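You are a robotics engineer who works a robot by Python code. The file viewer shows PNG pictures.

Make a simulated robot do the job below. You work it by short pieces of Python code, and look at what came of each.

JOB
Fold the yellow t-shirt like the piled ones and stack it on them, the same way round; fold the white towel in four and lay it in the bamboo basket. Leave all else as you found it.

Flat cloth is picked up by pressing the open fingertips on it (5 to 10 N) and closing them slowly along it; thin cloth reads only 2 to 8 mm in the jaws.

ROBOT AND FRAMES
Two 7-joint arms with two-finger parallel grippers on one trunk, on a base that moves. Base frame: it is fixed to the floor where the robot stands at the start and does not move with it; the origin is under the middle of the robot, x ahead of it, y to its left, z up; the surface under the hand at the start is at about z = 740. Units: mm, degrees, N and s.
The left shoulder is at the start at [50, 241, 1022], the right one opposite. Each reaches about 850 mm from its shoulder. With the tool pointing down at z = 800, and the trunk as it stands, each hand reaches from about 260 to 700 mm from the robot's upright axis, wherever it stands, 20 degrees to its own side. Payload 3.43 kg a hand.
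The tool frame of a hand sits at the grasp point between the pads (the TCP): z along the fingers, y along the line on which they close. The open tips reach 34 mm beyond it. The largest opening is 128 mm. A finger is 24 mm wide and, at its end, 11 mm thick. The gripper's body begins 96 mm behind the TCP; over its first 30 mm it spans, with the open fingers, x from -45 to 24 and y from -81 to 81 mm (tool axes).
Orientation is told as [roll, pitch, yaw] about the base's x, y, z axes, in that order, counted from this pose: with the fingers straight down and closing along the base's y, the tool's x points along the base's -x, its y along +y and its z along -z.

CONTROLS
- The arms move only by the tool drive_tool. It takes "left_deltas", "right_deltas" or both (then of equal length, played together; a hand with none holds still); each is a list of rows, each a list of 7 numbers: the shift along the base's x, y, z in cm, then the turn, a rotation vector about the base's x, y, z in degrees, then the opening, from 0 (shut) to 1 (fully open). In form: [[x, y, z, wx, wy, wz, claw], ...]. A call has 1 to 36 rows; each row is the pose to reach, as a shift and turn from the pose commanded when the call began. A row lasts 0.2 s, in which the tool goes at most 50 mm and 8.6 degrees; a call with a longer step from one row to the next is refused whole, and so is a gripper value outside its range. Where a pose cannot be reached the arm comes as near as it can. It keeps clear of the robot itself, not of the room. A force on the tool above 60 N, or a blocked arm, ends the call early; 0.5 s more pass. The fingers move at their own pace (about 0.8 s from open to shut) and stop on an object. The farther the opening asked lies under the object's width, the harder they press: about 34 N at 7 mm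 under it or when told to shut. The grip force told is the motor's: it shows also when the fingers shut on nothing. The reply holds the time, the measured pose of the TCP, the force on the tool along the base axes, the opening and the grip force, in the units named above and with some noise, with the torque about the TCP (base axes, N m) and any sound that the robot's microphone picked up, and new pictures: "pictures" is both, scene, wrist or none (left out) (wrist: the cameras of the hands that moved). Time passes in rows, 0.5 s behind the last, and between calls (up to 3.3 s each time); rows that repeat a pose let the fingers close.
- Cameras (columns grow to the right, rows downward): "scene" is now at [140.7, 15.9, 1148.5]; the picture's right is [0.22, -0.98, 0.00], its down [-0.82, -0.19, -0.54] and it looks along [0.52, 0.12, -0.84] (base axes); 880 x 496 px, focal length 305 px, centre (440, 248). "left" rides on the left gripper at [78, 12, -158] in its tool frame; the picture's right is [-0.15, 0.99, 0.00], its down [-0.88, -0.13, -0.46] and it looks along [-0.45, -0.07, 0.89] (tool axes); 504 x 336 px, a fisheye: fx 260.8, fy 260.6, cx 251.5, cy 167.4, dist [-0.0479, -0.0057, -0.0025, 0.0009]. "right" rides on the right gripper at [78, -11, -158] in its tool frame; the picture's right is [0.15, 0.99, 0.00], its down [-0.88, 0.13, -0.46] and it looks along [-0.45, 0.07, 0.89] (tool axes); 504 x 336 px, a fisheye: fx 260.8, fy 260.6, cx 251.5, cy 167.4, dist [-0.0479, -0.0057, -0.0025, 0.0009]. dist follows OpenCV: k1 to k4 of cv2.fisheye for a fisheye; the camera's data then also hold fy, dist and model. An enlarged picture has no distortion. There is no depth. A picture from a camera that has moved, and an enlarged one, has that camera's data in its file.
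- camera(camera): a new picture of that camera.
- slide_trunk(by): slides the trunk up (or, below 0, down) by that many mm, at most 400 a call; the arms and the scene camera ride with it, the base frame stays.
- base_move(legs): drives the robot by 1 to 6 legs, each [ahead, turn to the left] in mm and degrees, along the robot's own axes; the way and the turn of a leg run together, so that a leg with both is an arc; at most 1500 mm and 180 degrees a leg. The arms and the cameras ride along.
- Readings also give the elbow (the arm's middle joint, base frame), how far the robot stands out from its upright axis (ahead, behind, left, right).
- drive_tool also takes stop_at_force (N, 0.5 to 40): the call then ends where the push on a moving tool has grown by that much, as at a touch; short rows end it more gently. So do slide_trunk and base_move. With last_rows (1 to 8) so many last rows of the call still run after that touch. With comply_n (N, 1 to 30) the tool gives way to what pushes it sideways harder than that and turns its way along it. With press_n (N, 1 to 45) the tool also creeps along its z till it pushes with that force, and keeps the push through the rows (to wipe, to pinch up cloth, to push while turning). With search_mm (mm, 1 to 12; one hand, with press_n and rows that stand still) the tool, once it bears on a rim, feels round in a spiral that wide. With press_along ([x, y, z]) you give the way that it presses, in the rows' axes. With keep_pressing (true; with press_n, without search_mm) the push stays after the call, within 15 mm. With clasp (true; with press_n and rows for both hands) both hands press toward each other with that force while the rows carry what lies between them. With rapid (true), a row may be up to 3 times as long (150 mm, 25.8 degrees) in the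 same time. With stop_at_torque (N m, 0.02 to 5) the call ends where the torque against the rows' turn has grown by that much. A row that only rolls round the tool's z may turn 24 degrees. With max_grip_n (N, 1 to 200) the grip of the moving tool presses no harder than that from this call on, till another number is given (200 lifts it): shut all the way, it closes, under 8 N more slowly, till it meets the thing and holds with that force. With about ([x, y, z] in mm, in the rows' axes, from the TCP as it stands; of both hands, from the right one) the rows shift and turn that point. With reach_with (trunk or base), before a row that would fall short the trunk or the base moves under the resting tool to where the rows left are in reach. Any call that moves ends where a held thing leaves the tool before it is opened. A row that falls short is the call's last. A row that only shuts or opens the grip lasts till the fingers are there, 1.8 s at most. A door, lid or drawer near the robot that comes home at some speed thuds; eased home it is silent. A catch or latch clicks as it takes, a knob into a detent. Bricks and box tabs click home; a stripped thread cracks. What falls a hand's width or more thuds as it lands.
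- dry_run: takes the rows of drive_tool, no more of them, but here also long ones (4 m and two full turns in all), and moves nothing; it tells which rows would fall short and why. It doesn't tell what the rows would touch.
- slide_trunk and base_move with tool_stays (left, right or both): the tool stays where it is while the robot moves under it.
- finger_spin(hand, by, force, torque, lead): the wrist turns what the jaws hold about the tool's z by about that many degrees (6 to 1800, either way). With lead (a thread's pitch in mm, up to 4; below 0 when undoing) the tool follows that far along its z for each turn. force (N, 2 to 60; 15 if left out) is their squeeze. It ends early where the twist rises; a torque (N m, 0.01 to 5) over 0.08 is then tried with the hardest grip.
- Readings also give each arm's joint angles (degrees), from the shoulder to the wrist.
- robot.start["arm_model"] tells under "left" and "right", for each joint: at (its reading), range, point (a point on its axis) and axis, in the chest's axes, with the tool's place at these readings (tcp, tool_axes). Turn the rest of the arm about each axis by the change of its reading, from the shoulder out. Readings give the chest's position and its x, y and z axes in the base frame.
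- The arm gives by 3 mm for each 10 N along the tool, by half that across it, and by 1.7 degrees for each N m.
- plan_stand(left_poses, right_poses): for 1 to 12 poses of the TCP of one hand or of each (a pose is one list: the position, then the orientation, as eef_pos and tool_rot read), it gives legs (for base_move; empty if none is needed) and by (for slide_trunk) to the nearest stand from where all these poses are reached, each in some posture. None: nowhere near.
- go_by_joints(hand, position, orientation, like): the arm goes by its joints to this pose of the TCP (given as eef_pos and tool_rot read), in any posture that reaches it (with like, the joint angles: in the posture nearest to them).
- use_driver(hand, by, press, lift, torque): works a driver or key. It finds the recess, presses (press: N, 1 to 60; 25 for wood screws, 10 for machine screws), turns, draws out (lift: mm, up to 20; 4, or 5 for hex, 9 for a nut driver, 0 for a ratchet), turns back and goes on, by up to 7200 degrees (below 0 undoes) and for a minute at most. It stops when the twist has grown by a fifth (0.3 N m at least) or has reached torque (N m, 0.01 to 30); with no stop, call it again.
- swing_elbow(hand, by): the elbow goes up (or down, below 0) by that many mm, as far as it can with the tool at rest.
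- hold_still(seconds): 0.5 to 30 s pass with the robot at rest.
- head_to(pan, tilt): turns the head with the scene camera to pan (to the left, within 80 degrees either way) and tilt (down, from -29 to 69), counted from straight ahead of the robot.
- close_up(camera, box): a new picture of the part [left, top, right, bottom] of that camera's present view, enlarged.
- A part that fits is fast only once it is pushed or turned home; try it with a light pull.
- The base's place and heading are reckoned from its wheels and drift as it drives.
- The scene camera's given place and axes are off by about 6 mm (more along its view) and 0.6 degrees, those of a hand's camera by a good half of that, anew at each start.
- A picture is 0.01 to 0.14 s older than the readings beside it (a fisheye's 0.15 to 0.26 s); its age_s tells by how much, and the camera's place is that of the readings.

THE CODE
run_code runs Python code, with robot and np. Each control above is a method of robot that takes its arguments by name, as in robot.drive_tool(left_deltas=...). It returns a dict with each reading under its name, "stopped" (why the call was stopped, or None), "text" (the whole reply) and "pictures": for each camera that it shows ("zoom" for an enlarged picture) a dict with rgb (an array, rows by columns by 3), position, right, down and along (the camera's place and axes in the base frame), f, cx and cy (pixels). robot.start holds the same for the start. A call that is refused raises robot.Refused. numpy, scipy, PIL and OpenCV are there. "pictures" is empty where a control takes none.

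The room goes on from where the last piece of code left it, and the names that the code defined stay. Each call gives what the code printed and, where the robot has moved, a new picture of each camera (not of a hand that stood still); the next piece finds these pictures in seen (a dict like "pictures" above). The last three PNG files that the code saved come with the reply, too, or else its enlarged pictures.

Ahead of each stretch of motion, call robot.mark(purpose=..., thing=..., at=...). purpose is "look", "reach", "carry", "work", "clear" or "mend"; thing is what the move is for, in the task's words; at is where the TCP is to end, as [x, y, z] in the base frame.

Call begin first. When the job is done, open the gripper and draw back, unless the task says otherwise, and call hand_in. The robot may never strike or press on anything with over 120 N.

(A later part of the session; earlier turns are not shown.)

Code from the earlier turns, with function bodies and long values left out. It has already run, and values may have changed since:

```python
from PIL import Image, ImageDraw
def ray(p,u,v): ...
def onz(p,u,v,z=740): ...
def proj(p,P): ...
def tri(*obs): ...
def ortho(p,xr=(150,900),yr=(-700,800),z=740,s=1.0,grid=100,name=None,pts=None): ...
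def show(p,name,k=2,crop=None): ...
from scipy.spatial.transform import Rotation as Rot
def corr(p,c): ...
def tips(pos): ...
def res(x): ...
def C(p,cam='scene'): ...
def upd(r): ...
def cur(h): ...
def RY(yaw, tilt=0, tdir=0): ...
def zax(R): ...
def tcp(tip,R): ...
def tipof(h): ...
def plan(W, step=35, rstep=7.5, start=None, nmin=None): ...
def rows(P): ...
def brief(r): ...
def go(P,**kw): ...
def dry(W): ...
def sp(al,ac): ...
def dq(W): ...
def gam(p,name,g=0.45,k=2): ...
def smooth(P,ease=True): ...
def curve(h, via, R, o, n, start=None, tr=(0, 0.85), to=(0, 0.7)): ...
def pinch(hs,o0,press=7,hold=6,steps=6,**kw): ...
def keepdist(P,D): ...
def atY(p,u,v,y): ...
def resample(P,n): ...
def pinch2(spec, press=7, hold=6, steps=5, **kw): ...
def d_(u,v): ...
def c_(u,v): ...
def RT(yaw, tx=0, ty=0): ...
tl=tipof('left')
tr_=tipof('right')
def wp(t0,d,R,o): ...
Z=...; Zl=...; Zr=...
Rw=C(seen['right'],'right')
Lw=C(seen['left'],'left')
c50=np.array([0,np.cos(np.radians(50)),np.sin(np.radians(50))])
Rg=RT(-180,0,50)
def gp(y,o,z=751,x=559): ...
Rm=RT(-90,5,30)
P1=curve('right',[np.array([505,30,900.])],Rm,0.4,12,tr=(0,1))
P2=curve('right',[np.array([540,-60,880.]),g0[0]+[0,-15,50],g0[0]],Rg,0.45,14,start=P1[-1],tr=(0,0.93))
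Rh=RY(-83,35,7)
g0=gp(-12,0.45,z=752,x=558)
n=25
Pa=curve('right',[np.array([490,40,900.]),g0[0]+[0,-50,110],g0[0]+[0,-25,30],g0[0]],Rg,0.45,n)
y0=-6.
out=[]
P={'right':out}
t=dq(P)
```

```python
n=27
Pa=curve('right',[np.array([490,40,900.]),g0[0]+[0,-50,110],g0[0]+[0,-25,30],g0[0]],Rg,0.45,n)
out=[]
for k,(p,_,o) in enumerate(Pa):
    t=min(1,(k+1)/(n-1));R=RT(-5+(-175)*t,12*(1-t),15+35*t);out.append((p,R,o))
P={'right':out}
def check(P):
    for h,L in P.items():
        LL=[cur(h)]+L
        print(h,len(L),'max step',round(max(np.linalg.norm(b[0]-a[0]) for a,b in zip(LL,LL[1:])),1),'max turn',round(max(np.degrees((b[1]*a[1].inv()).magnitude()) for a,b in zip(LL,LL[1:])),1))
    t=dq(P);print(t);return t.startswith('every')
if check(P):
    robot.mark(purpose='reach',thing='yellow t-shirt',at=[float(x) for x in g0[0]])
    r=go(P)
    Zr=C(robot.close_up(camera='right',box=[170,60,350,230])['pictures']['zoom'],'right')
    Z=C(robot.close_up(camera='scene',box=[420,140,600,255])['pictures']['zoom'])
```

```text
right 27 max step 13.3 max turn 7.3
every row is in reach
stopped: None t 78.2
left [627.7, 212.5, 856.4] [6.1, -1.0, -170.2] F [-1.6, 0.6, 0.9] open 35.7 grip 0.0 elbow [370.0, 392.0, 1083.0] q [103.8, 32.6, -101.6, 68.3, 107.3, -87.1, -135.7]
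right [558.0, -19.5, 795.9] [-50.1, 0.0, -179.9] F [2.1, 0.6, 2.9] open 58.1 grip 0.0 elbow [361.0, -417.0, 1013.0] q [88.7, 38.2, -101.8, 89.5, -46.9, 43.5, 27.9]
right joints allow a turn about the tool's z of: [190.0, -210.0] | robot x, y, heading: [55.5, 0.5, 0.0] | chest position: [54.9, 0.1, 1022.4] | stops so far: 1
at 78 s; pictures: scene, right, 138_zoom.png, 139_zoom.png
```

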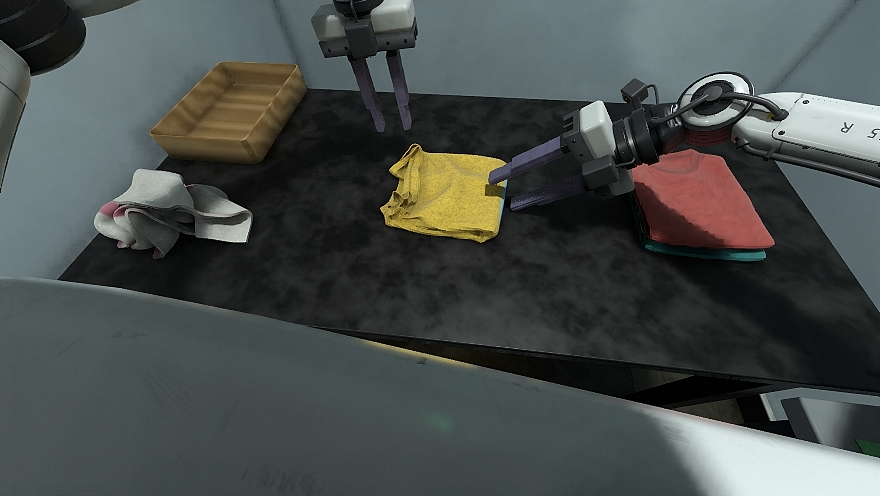

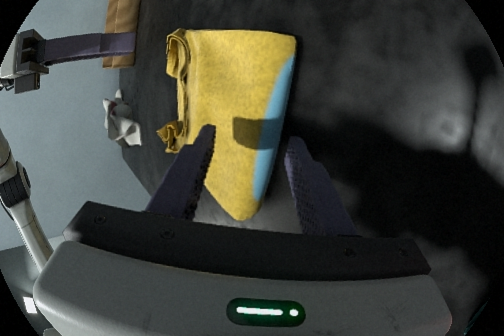

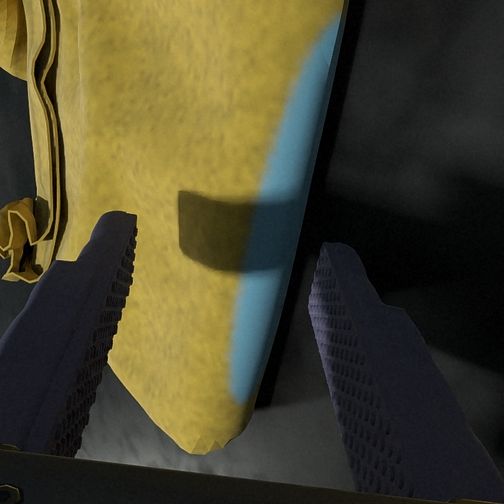

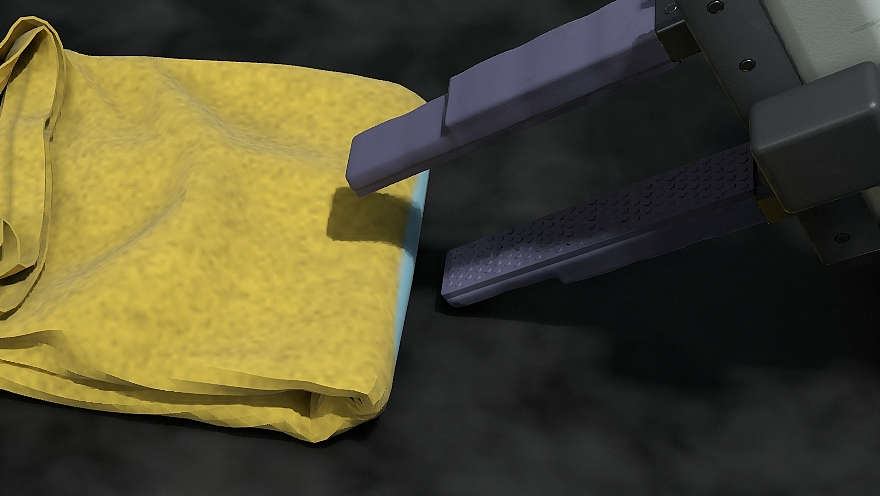

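```python
def gq(Ly,t,omm,cmd=None,low=741.0,x=558):
    R=RT(-180,0,t);c=np.array([0,np.cos(np.radians(t)),np.sin(np.radians(t))])
    L=np.array([x,Ly,low+11*np.sin(np.radians(t))])
    return (tcp(L+c*omm/2,R),R,omm/128 if cmd is None else cmd)
c28=np.cos(np.radians(28))
L=[gq(-10,44,53,low=743),gq(-8,38,48,low=742.5),gq(-6,32,44,low=742),gq(-4,28,41,low=741.5),gq(-4,28,41)]
for o in (35,29,24,19,14): L.append(gq(32-o*c28,28,o))
L+=[gq(32-10*c28,28,10,0),gq(32-10*c28,28,10,0),gq(32-10*c28,28,10,0)]
P={'right':L}
if check(P):
    robot.mark(purpose='reach',thing='yellow t-shirt',at=[float(x) for x in L[-1][0]])
    r=go(P)
    Zr=C(robot.close_up(camera='right',box=[170,60,350,230])['pictures']['zoom'],'right')
    Z=C(robot.close_up(camera='scene',box=[400,140,580,255])['pictures']['zoom'])
```

```text
right 13 max step 5.5 max turn 6.1
every row is in reach
stopped: None t 80.9
left [627.7, 212.5, 856.4] [6.1, -1.0, -170.2] F [-1.5, 0.9, 0.9] open 35.7 grip 0.1 elbow [370.0, 392.0, 1084.0] q [103.8, 32.6, -101.6, 68.3, 107.3, -87.1, -135.7]
right [558.8, 11.6, 778.7] [-27.7, -0.1, 180.0] F [1.4, -0.5, 3.7] open 5.3 grip 7.3 elbow [396.0, -333.0, 1080.0] q [102.9, 20.6, -115.3, 84.8, -56.7, 48.3, 49.5]
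right joints allow a turn about the tool's z of: [150.0, -230.0] | robot x, y, heading: [55.5, 0.5, 0.0] | chest position: [54.9, 0.0, 1022.5] | stops so far: 1
at 81 s; pictures: scene, right, 143_zoom.png, 144_zoom.png
```

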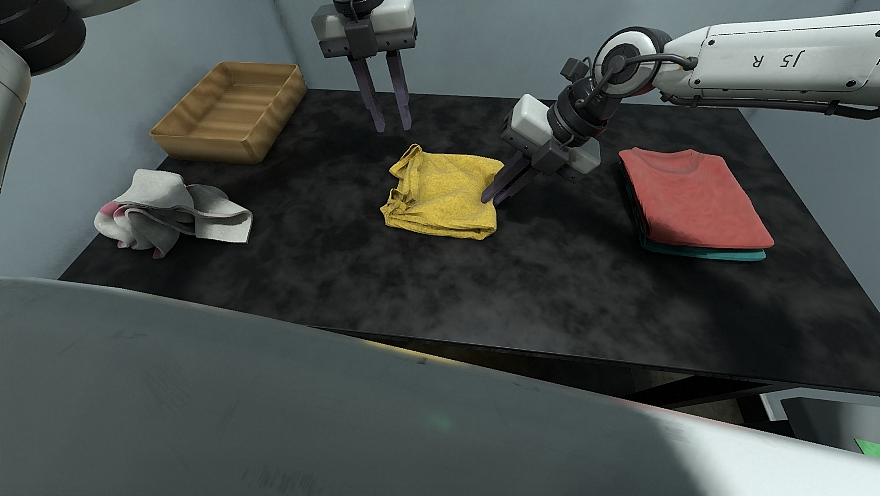

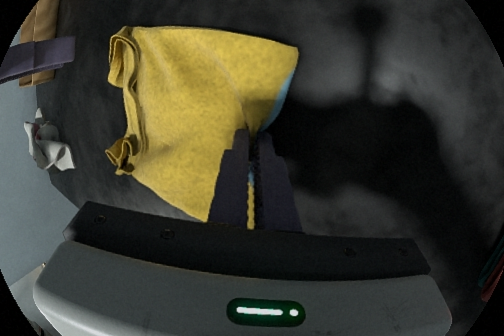

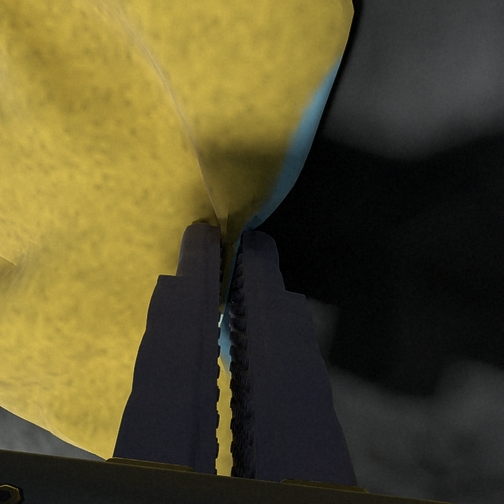

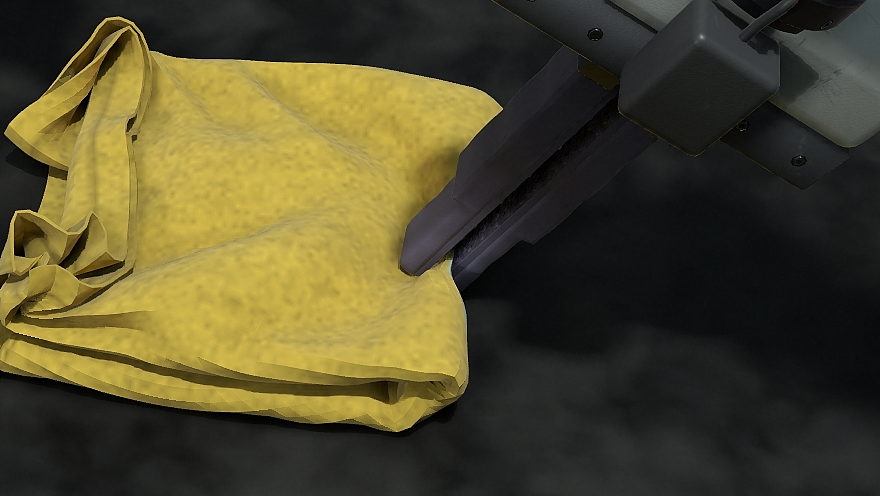

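```python
Zp3=C(robot.close_up(camera='scene',box=[600,130,790,275])['pictures']['zoom'])
ortho(Zp3,name='o1.png',z=771,xr=(470,790),yr=(-450,-150),s=2.5,grid=50)
def RC(turn,t): return Rot.from_euler('z',turn,degrees=True)*RT(-180,0,t)
t0=tipof('right');print(t0)
pts=[(t0,0,28),(t0+[0,4,25],0,26),(t0+[0,20,80],0,20),(t0+[0,40,150],0,12),(t0+[0,45,220],0,4),(t0+[10,15,272],8,0),(np.array([600,-50,1030]),30,-6),(np.array([660,-150,1032]),60,-16),(np.array([715,-235,1028]),88,-28),(np.array([742,-272,1020]),98.5,-35)]
from scipy.interpolate import PchipInterpolator as PI
def spline(pts,mk,o,n,w=4.0):
    A=np.array([np.r_[p[0],p[1:]] for p in pts],float)
    dd=np.maximum(np.linalg.norm(np.diff(A[:,:3],axis=0),axis=1),w*np.linalg.norm(np.diff(A[:,3:],axis=0),axis=1)) if A.shape[1]>3 else np.linalg.norm(np.diff(A,axis=0),axis=1)
    s=np.r_[0,np.cumsum(dd)];f=PI(s,A);out=[]
    for k in range(1,n+1):
        t=k/n;e=0.55*t+0.45*(3*t*t-2*t**3);v=f(e*s[-1]);R=mk(*v[3:]);out.append((tcp(v[:3],R),R,o))
    return out
P={'right':spline(pts,RC,0,28)}
if check(P):
    robot.mark(purpose='carry',thing='yellow t-shirt',at=[float(x) for x in P['right'][-1][0]])
    r=go(P)
    Z=C(robot.close_up(camera='scene',box=[520,0,800,200])['pictures']['zoom'])
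    Image.fromarray(Z['rgb']).save('a.png')
```

```text
[558.7  27.4 748.6]
right 28 max step 31.5 max turn 7.5
right hand would fall short: row 12 (row 12: the arm would meet the robot's body; short by 10.0 mm and 2.0 degrees; another posture of the arm reaches the last pose; with reach_with the robot looks for a place from which the rows are in reach)
at 81 s; pictures: scene, o1.png
```

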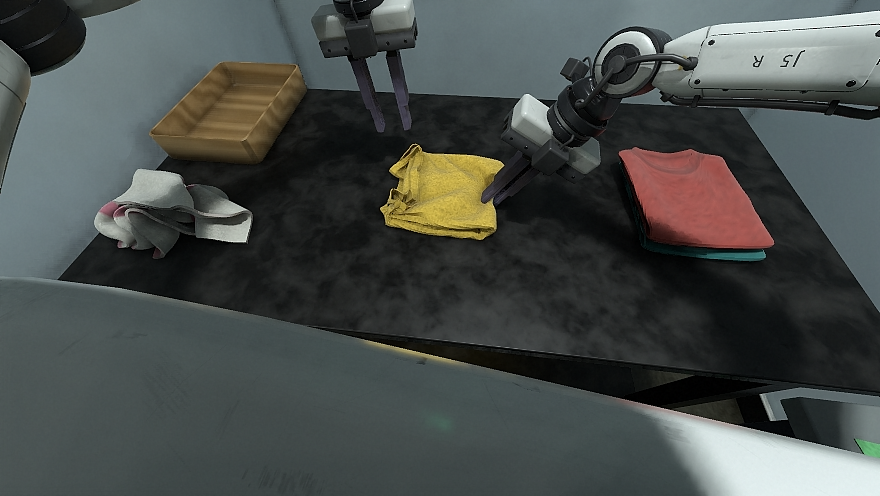

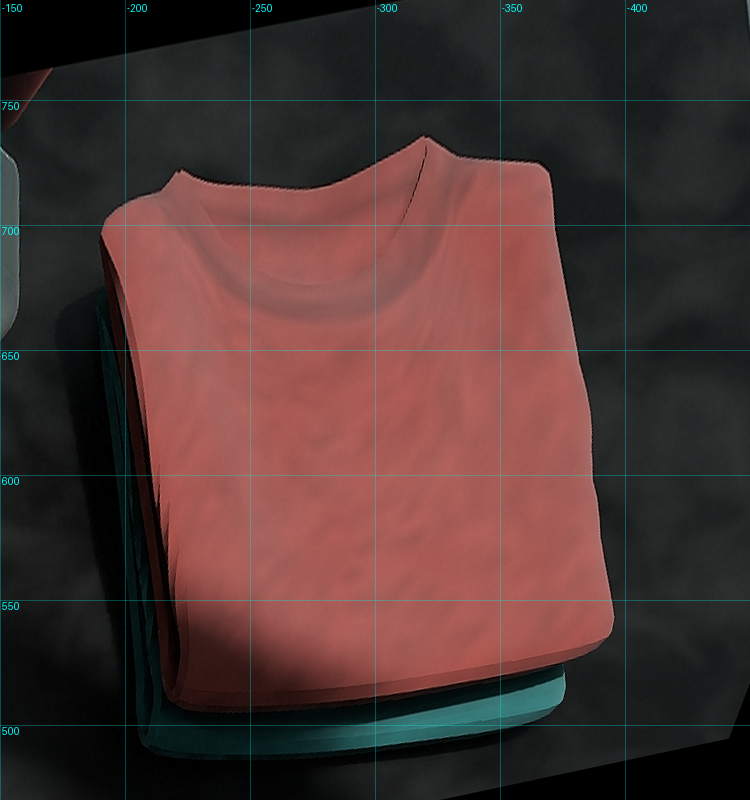

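```python
pts=[(t0,0,28),(t0+[0,3,25],0,27),(t0+[0,12,80],0,23),(t0+[0,15,150],0,18),(t0+[0,5,220],0,12),(t0+[10,-30,268],10,5),(np.array([605,-85,1030]),32,-5),(np.array([660,-165,1032]),60,-16),(np.array([715,-238,1028]),88,-28),(np.array([742,-270,1020]),98.5,-35)]
P={'right':spline(pts,RC,0,28)}
if check(P):
    robot.mark(purpose='carry',thing='yellow t-shirt',at=[float(x) for x in P['right'][-1][0]])
    r=go(P)
    Z=C(robot.close_up(camera='scene',box=[520,0,800,200])['pictures']['zoom'])
    Image.fromarray(Z['rgb']).save('a.png')
    Image.fromarray(robot.camera(camera='left')['pictures']['left']['rgb']).resize((1008,672)).save('b.png')
```

```text
right 28 max step 29.4 max turn 7.6
every row is in reach
stopped: None t 87.2
left [627.9, 212.7, 856.2] [6.1, -1.1, -170.2] F [-2.5, 0.7, 0.8] open 35.7 grip 0.0 elbow [370.0, 392.0, 1083.0] q [103.8, 32.6, -101.6, 68.3, 107.3, -87.1, -135.7]
right [722.5, -272.7, 1047.5] [34.8, 0.2, -81.5] F [0.2, 1.0, 0.6] open 4.8 grip 5.8 elbow [324.0, -411.0, 1163.0] q [124.0, 36.7, -108.2, 65.8, -77.9, 70.7, -70.3]
right joints allow a turn about the tool's z of: [250.0, -100.0] | robot x, y, heading: [55.5, 0.5, 0.0] | chest position: [55.1, 0.2, 1022.4] | stops so far: 1
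at 88 s; pictures: scene, right, a.png, b.png
```

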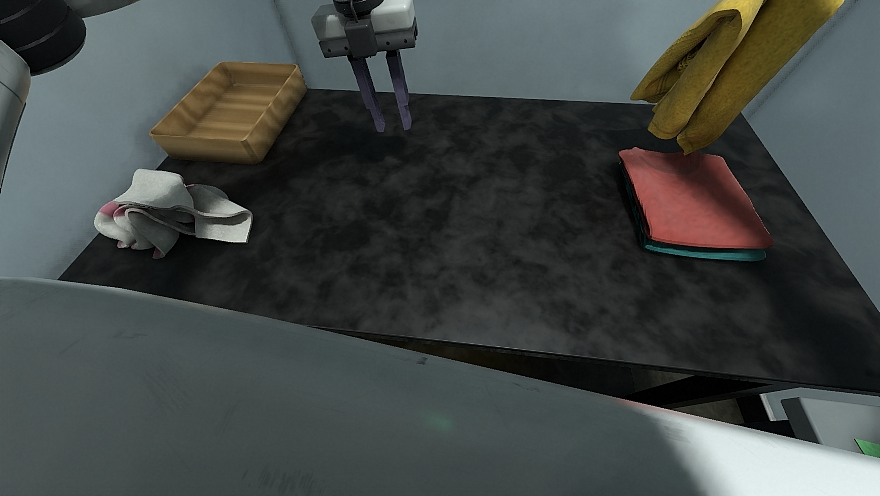

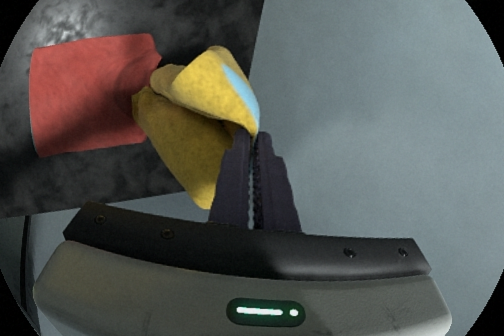

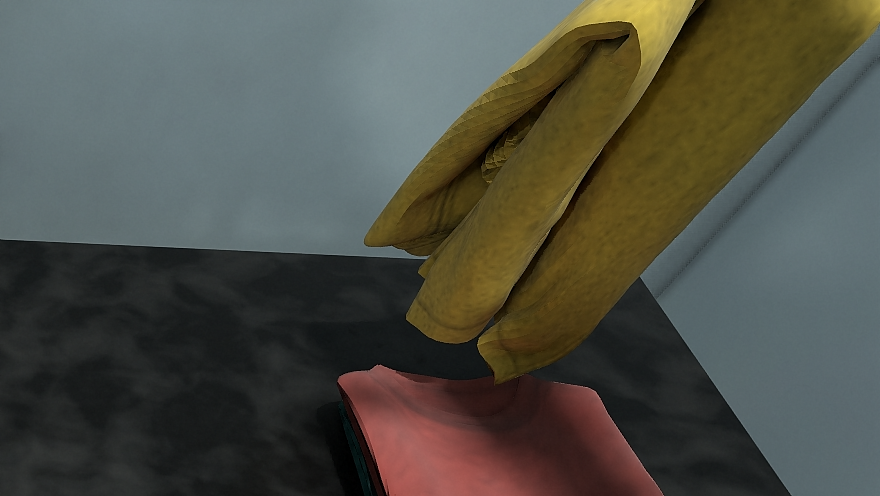

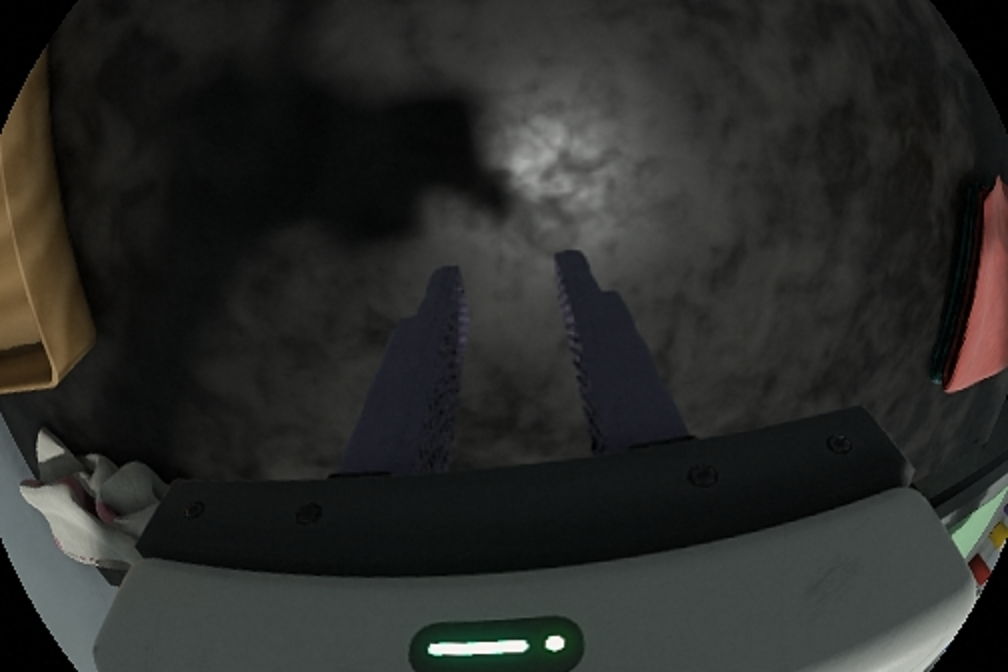

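```python
Zr=C(robot.close_up(camera='right',box=[100,30,290,220])['pictures']['zoom'],'right')
Zl=C(robot.close_up(camera='left',box=[420,60,504,260])['pictures']['zoom'],'left')
Zs2=C(robot.close_up(camera='scene',box=[640,0,880,60])['pictures']['zoom'])
show(Zr,'a.png',2);show(Zl,'b.png',2);show(Zs2,'c.png',1)
```

```text
at 90 s; pictures: a.png, b.png, c.png
```

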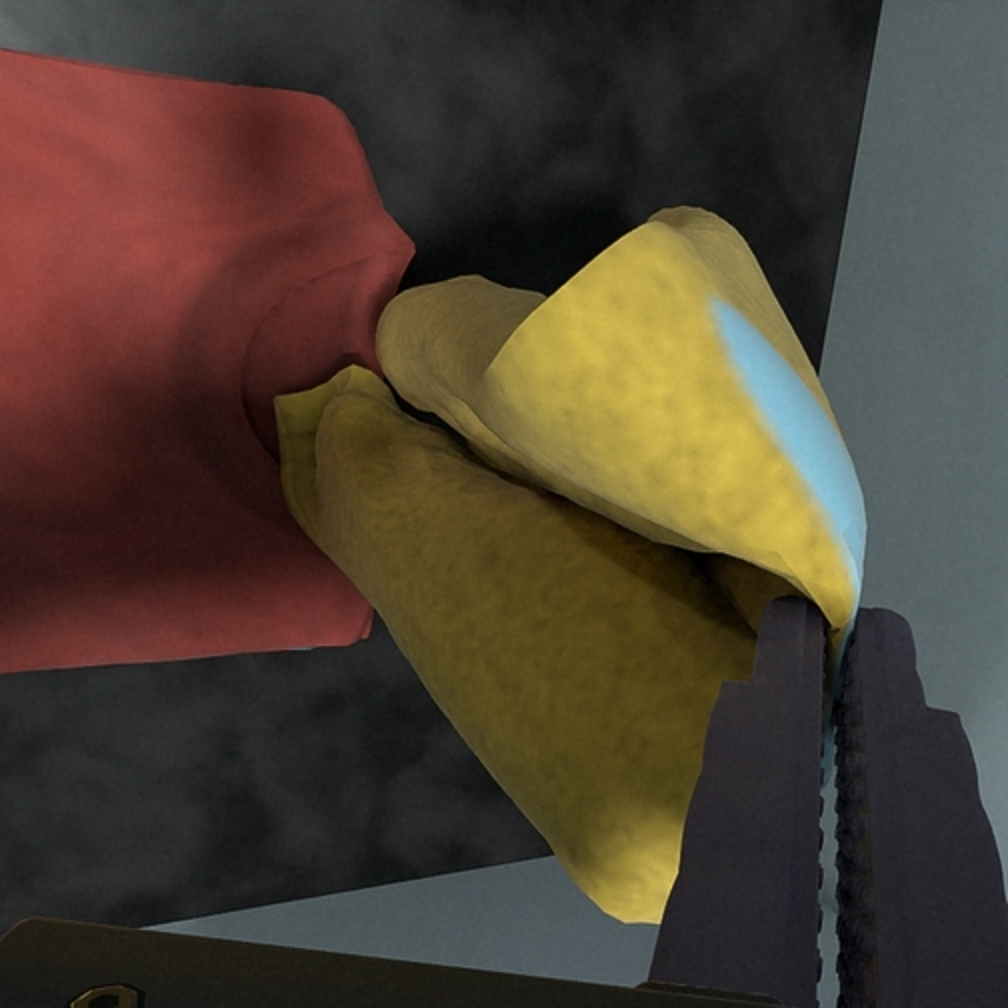

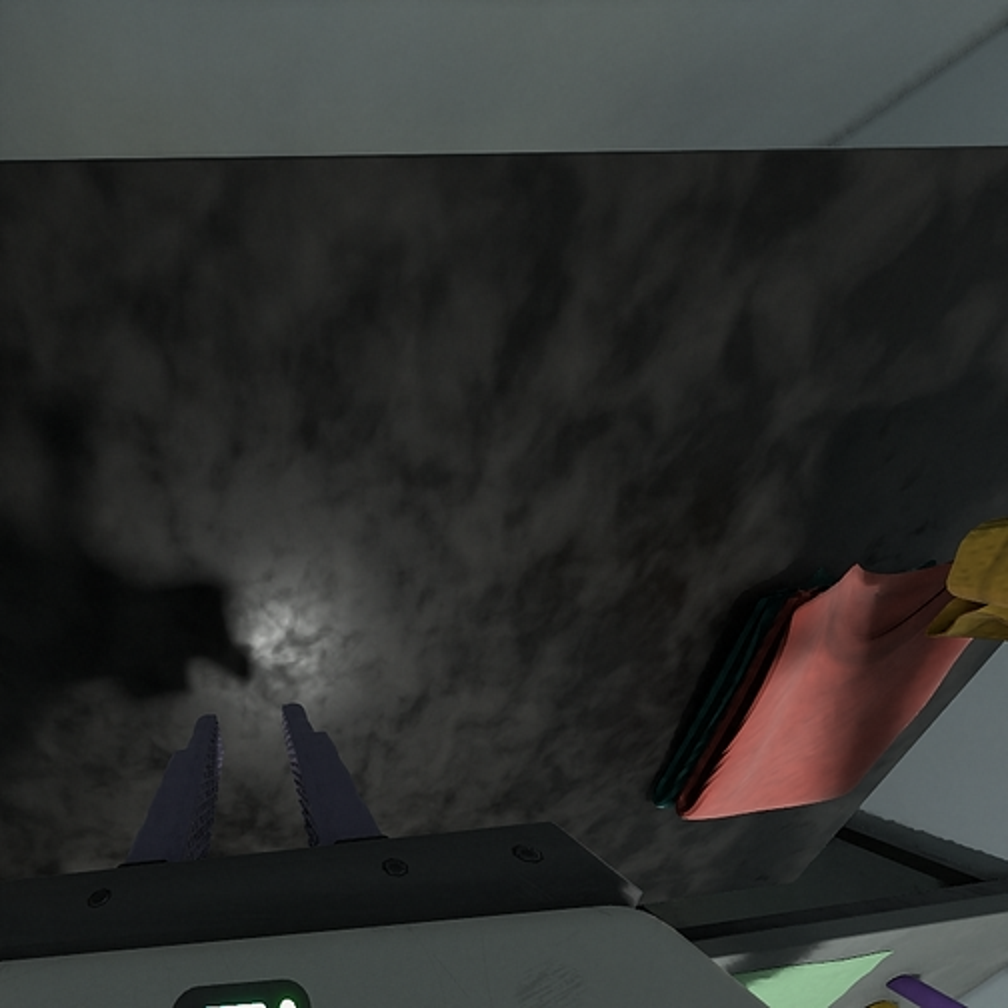

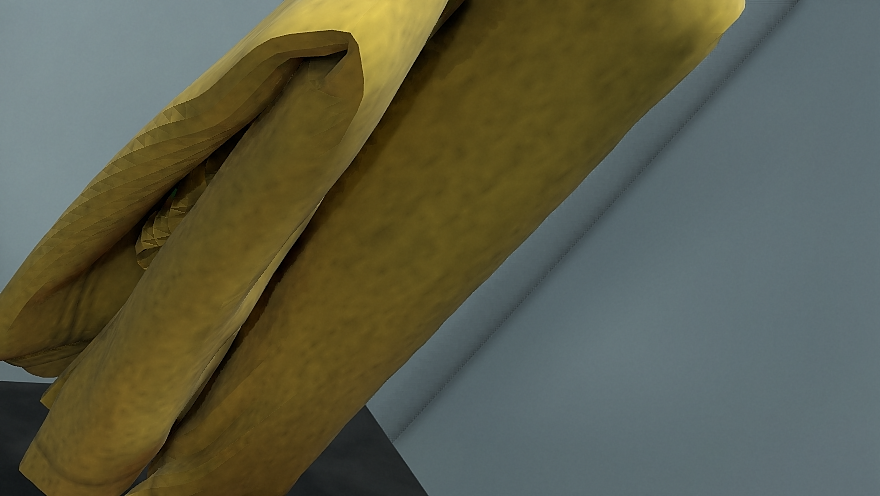

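```python
print('tip',tipof('right'))
print('L top corner',tri((Z,632,27),(Zr,652/2,222/2)))
print('R top corner',tri((Zs2,745,10),(Zr,620/2,918/2)))
print('R hem a',tri((Z,497,383),(Zr,274/2,395/2)))
print('R hem b',tri((Z,478,345),(Zr,352/2,366/2)))
print('L hem',tri((Z,450,340),(Zr,385/2,315/2)))
print('L hem2',tri((Z,407,320),(Zr,470/2,277/2)))
print('L shoulder',tri((Z,365,243),(Zr,680/2,206/2)))
```

```text
tip [ 741.7 -269.7 1019.6]
L top corner (array([ 690.6, -212.8,  998.9]), [10.5, 10.5])
R top corner (array([ 721. , -341.6,  998.4]), [0.2, 0.2])
R hem a (array([ 682.8, -278.8,  796.7]), [2.6, 2.6])
R hem b (array([ 701.3, -262.8,  810.8]), [1.5, 1.5])
L hem (array([ 709.6, -247.4,  807. ]), [2.6, 2.6])
L hem2 (array([ 737.3, -228.8,  799.5]), [0.3, 0.3])
L shoulder (array([ 791.3, -192.2,  823.6]), [2.6, 2.6])
at 90 s; pictures: none, as the robot has not moved
```

```python
t0=tipof('right')
pts=[(t0,98.5,-35),(np.array([640,-170,1018]),96,-24),(np.array([480,-75,1005]),93,-4),(np.array([360,-48,992]),92,12),(np.array([332,-46,980]),92,15)]
Pa=spline(pts,RC,0,15)
pts=[(np.array([x,-46+(x-332)*0.035,z]),92,15) for x,z in[(332,980),(340,960),(365,940),(400,918),(435,895),(470,868),(505,838),(535,812),(562,788),(582,770),(592,761)]]
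Pb=spline(pts,RC,0,17)
P={'right':Pa+Pb}
print(zax(Pb[-1][1]))
if check(P):
    robot.mark(purpose='mend',thing='yellow t-shirt',at=[float(x) for x in P['right'][-1][0]])
    r=go(P)
    Z=C(robot.close_up(camera='scene',box=[430,160,650,330])['pictures']['zoom'])
    Image.fromarray(Z['rgb']).save('a.png')
```

```text
[-0.3 -0.  -1. ]
right 32 max step 38.2 max turn 4.8
every row is in reach
stopped: None t 96.3
left [627.8, 212.6, 856.3] [6.0, -1.0, -170.2] F [-2.0, 0.4, 1.9] open 35.7 grip 0.1 elbow [370.0, 392.0, 1084.0] q [103.8, 32.6, -101.6, 68.3, 107.3, -87.1, -135.6]
right [599.6, -36.5, 793.5] [-15.0, 0.0, -88.0] F [0.4, 1.0, 1.7] open 4.6 grip 5.4 elbow [411.0, -199.0, 1055.0] q [97.5, -4.4, -114.1, 35.9, -56.9, 94.4, -55.4]
right joints allow a turn about the tool's z of: [230.0, -120.0] | robot x, y, heading: [55.5, 0.5, 0.0] | chest position: [55.0, 0.1, 1022.8] | stops so far: 1
at 96 s; pictures: scene, right, a.png
```

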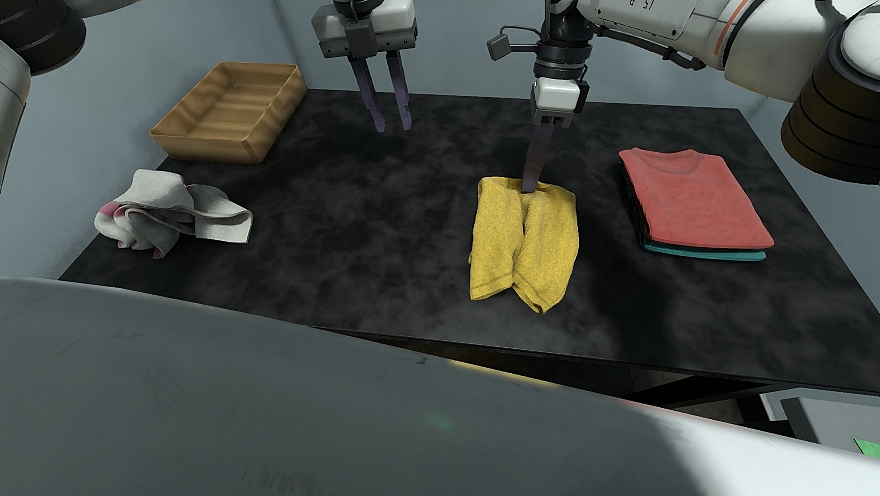

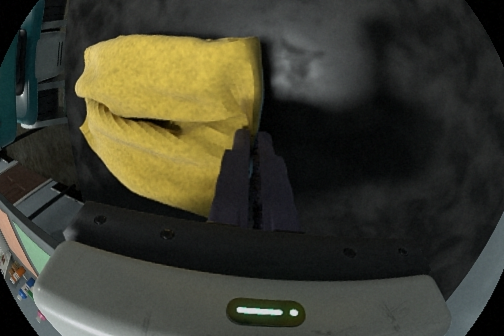

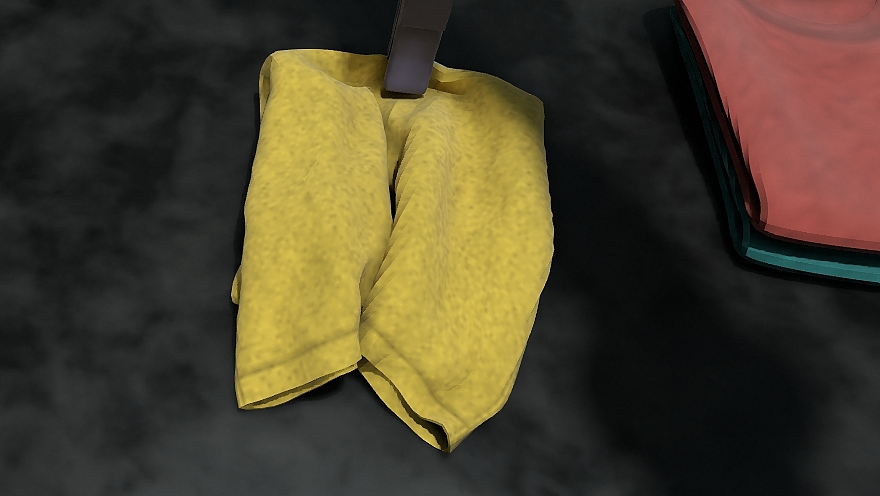

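```python
Zr=C(robot.close_up(camera='right',box=[60,15,290,235])['pictures']['zoom'],'right')
ortho(Z,name='o1.png',z=752,xr=(320,660),yr=(-180,100),s=2.8,grid=50)
ortho(Zr,name='o2.png',z=752,xr=(320,660),yr=(-180,100),s=2.8,grid=50)
show(Zr,'a.png',2)
```

```text
at 96 s; pictures: o1.png, o2.png, a.png
```

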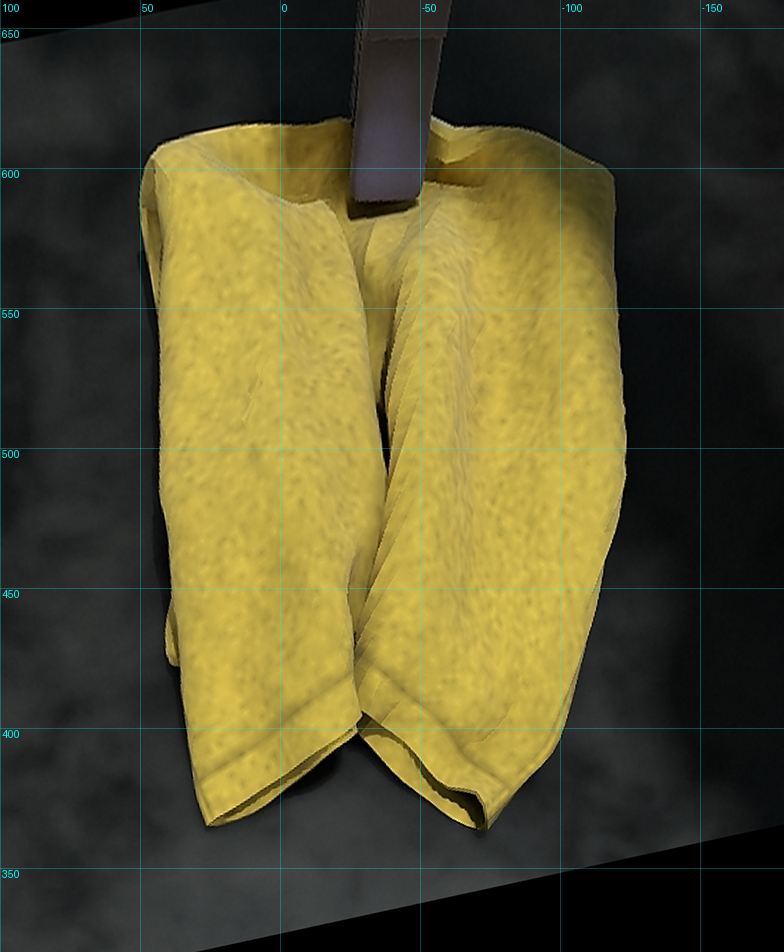

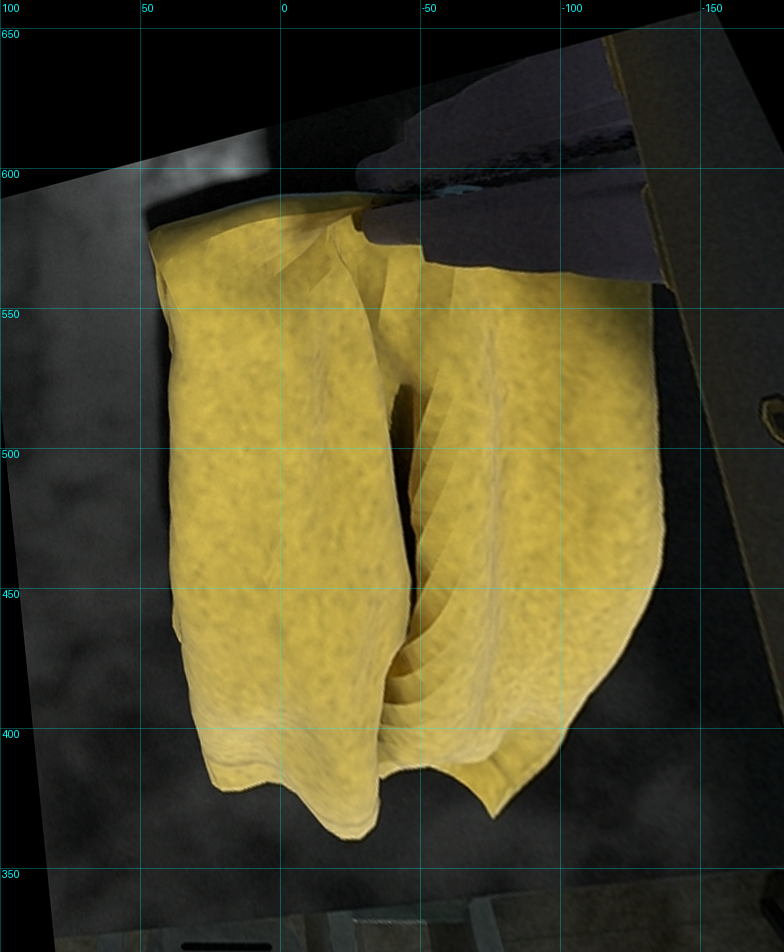

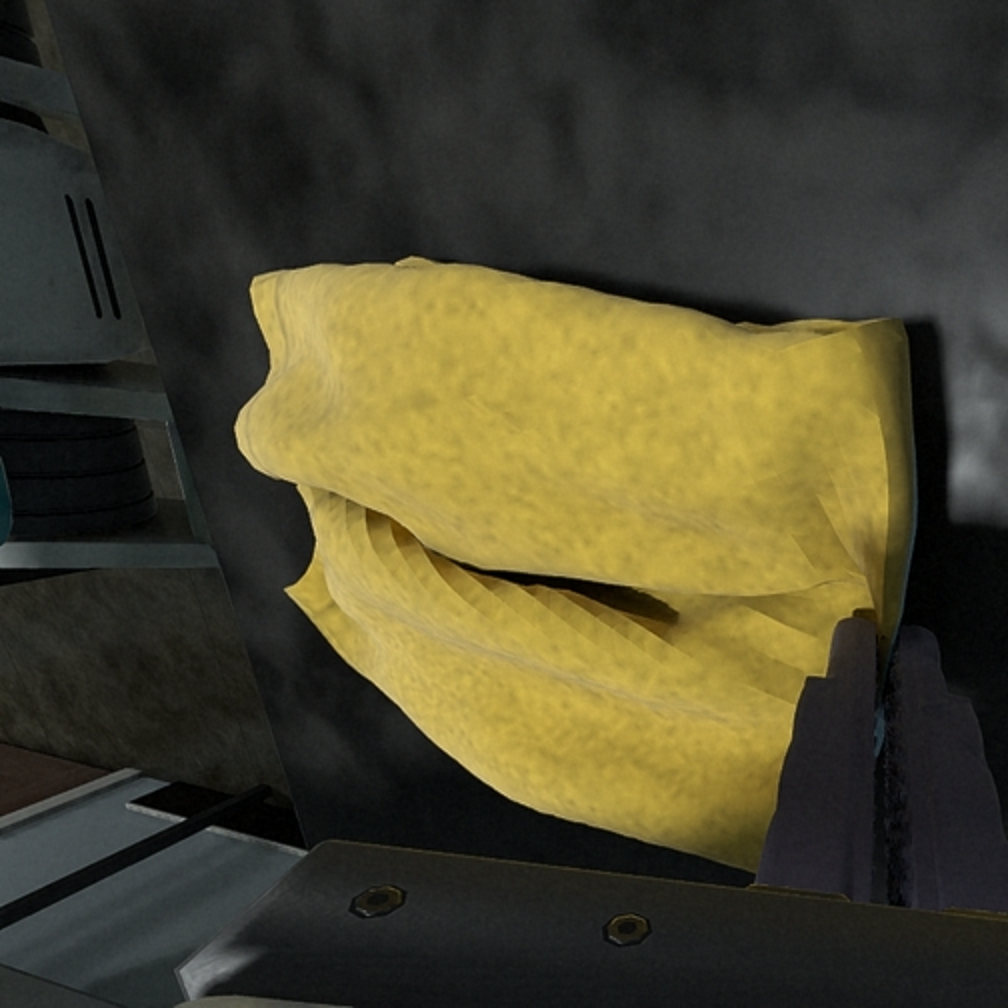

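```python
def RK(yaw,lean,tilt):
    # closing axis along the heading yaw+90; lean: fingers point to the left (+) about the closing axis; tilt: fingers point ahead (+)
    return Rot.from_euler('z',yaw+90,degrees=True)*Rot.from_rotvec([0,-np.radians(tilt),0])*Rot.from_rotvec([np.radians(lean),0,0])*Rot.from_euler('z',-90,degrees=True)
t0=tipof('right');print(t0,(RK(-88,0,-15)*cur('right')[1].inv()).magnitude())
Rr_=RK(-88,6,-18);Rl_=RK(-88,-28,-18)
R0_=RK(-88,0,-15)
Pr=[(tcp(t0+[1,0,1],R0_),R0_,0.14),(tcp(t0+[2,0,3],R0_),R0_,0.26),(tcp(t0+[2,0,8],R0_),R0_,0.28)]
Pr+=curve('right',[tcp(t0+[4,-5,38],R0_),tcp([600,-104,800],Rr_),tcp([597,-104,772],Rr_)],Rr_,0.31,11,start=Pr[-1])
pL,rL,_=cur('left')
gl=tcp([596,28,782],Rl_)
Pl=curve('left',[gl+[15,90,70],gl+[10,25,45],gl],Rl_,0.31,14,tr=(0,0.92))
P={'left':Pl,'right':Pr}
if check(P):
    robot.mark(purpose='mend',thing='yellow t-shirt',at=[float(x) for x in gl])
    r=go(P)
    Z=C(robot.close_up(camera='scene',box=[450,150,610,260])['pictures']['zoom'])
    Zr=C(robot.close_up(camera='right',box=[150,10,330,190])['pictures']['zoom'],'right')
    Zl=C(robot.close_up(camera='left',box=[150,70,330,230])['pictures']['zoom'],'left')
    Image.fromarray(Z['rgb']).save('a.png');show(Zr,'b.png',2);show(Zl,'c.png',2)
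```

```text
[590.8 -36.8 760.7] 2.2422936607558627e-16
left 14 max step 16.5 max turn 7.1
right 14 max step 10.1 max turn 0.7
every row is in reach
stopped: None t 99.6
left [604.9, 44.2, 810.8] [-20.0, -26.9, -78.6] F [-0.9, 4.1, 2.6] open 38.8 grip 0.1 elbow [407.0, 313.0, 1033.0] q [92.6, 16.9, -99.2, 52.2, 130.2, -81.6, -52.6]
right [608.5, -107.3, 804.3] [-17.9, 5.7, -90.0] F [2.0, 0.1, 2.8] open 38.6 grip 0.0 elbow [413.0, -263.0, 1058.0] q [97.8, 7.5, -111.6, 40.3, -55.5, 95.7, -61.0]
left joints allow a turn about the tool's z of: [120.0, -230.0] | right joints allow a turn about the tool's z of: [240.0, -110.0] | robot x, y, heading: [55.5, 0.5, 0.0] | chest position: [55.0, 0.1, 1022.8] | stops so far: 1
at 100 s; pictures: scene, right, left, a.png, b.png, c.png
```

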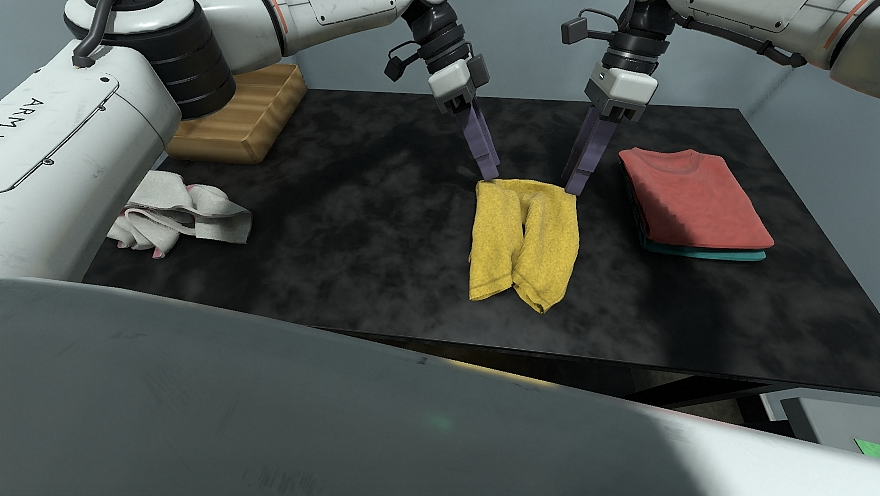

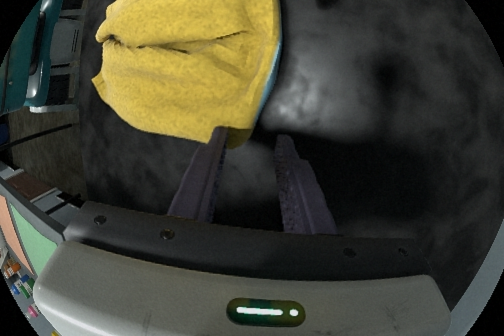

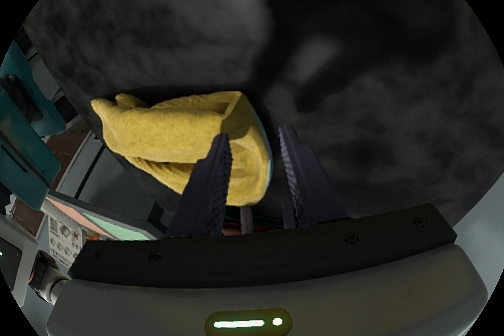

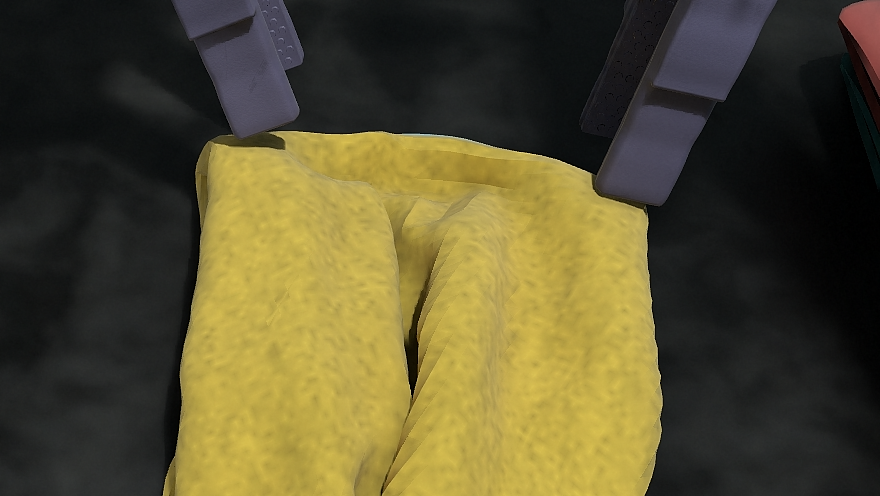

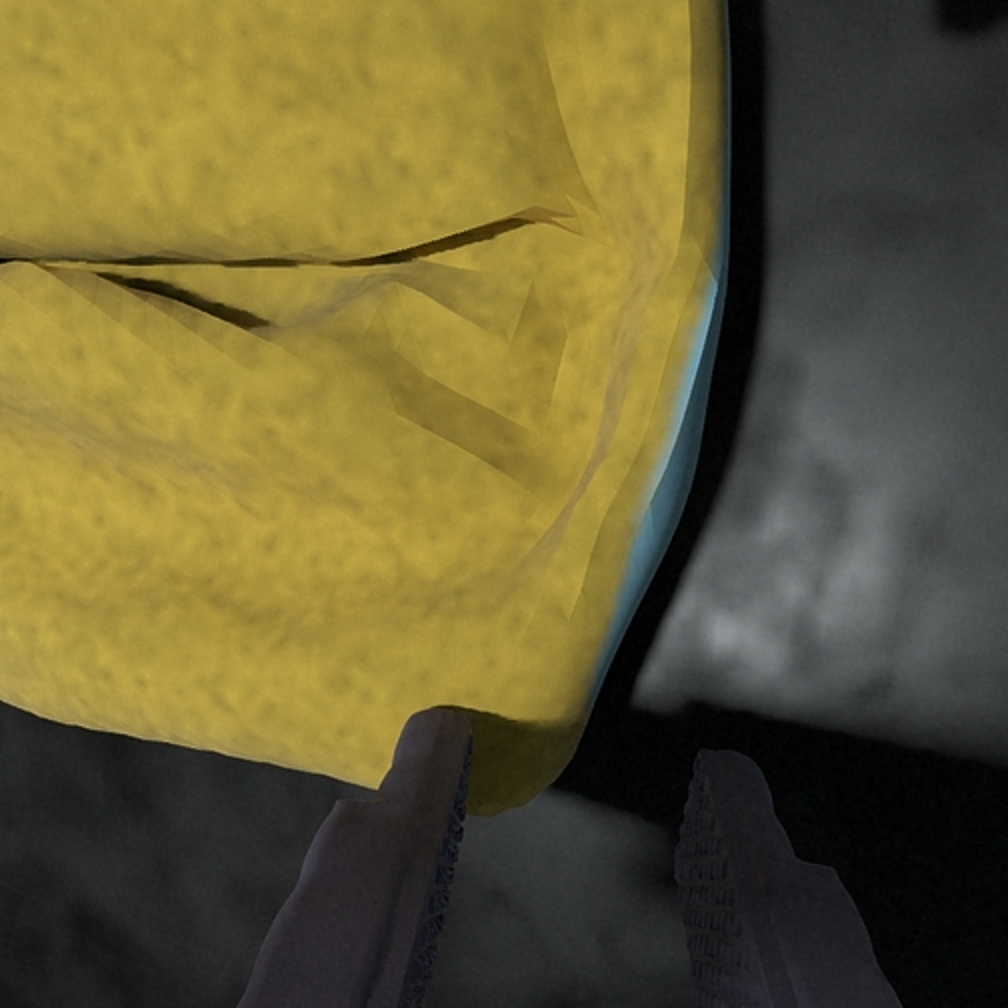

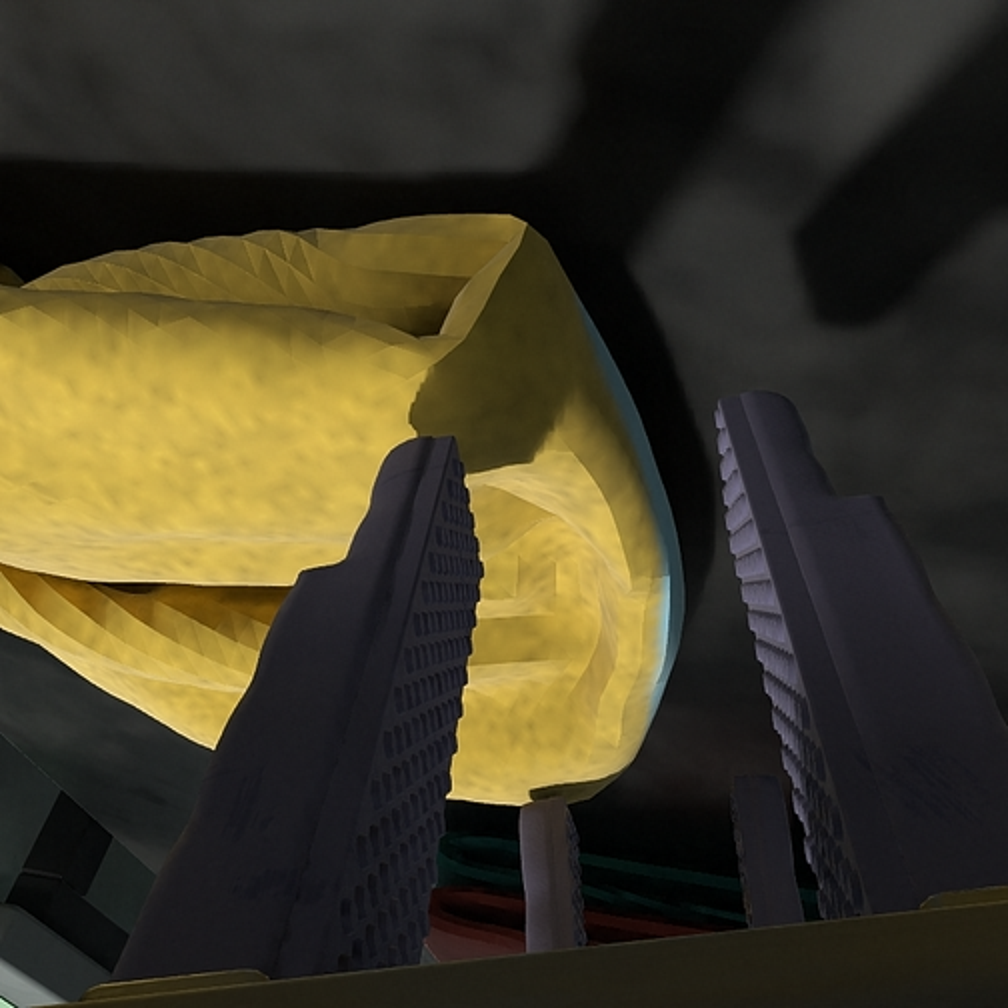

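```python
def grip_pose(R,xin,y,omm,low,cmd=None):
    c=R.apply([0,1,0]);c=c if c[0]>0 else -c
    w=R.apply([1,0,0])
    ctr=np.array([xin,y,0])+np.array([c[0],0,0])*omm/2
    ctr[2]=low+abs(c[2])*(omm/2+11)+abs(w[2])*12
    return (tcp(ctr,R),R,omm/128 if cmd is None else cmd)
P={}
for h,R,xin,y,lo in(('left',Rl_,568,27,740.5),('right',Rr_,569,-102,741)):
    L=[grip_pose(R,xin+3,y,39,lo+13),grip_pose(R,xin,y,39,lo+5),grip_pose(R,xin,y,39,lo),grip_pose(R,xin,y,39,lo)]
    for o in (33,27,21,15):L.append(grip_pose(R,xin,y,o,lo+0.5))
    L+=[grip_pose(R,xin,y,11,lo+1.5,0)]*3
    P[h]=L
    print(h,L[-1][0]+34*zax(R))
if check(P):
    robot.mark(purpose='mend',thing='yellow t-shirt',at=[float(x) for x in P['left'][-1][0]])
    r=go(P)
    Z=C(robot.close_up(camera='scene',box=[450,150,610,260])['pictures']['zoom'])
    Zr=C(robot.close_up(camera='right',box=[150,10,330,190])['pictures']['zoom'],'right')
    Zl=C(robot.close_up(camera='left',box=[150,70,330,230])['pictures']['zoom'],'left')
```

```text
left [573.2  27.  752.5]
right [ 574.2 -102.   748.8]
left 11 max step 15.5 max turn 0.5
right 11 max step 10.8 max turn 0.2
every row is in reach
stopped: None t 101.9
left [582.1, 43.8, 781.3] [-20.2, -26.5, -78.4] F [-0.8, 2.6, 5.5] open 4.0 grip 3.9 elbow [402.0, 332.0, 1026.0] q [91.3, 20.6, -101.8, 61.2, 129.8, -75.7, -50.3]
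right [584.9, -104.7, 781.8] [-18.2, 5.6, -89.6] F [1.9, 1.6, 2.2] open 2.9 grip 33.6 elbow [410.0, -285.0, 1061.0] q [98.7, 11.5, -114.6, 51.8, -53.9, 89.8, -56.7]
left joints allow a turn about the tool's z of: [120.0, -230.0] | right joints allow a turn about the tool's z of: [240.0, -120.0] | robot x, y, heading: [55.5, 0.5, 0.0] | chest position: [54.9, 0.1, 1022.9] | stops so far: 1
at 102 s; pictures: scene, right, left, 170_zoom.png, 171_zoom.png, 172_zoom.png
```

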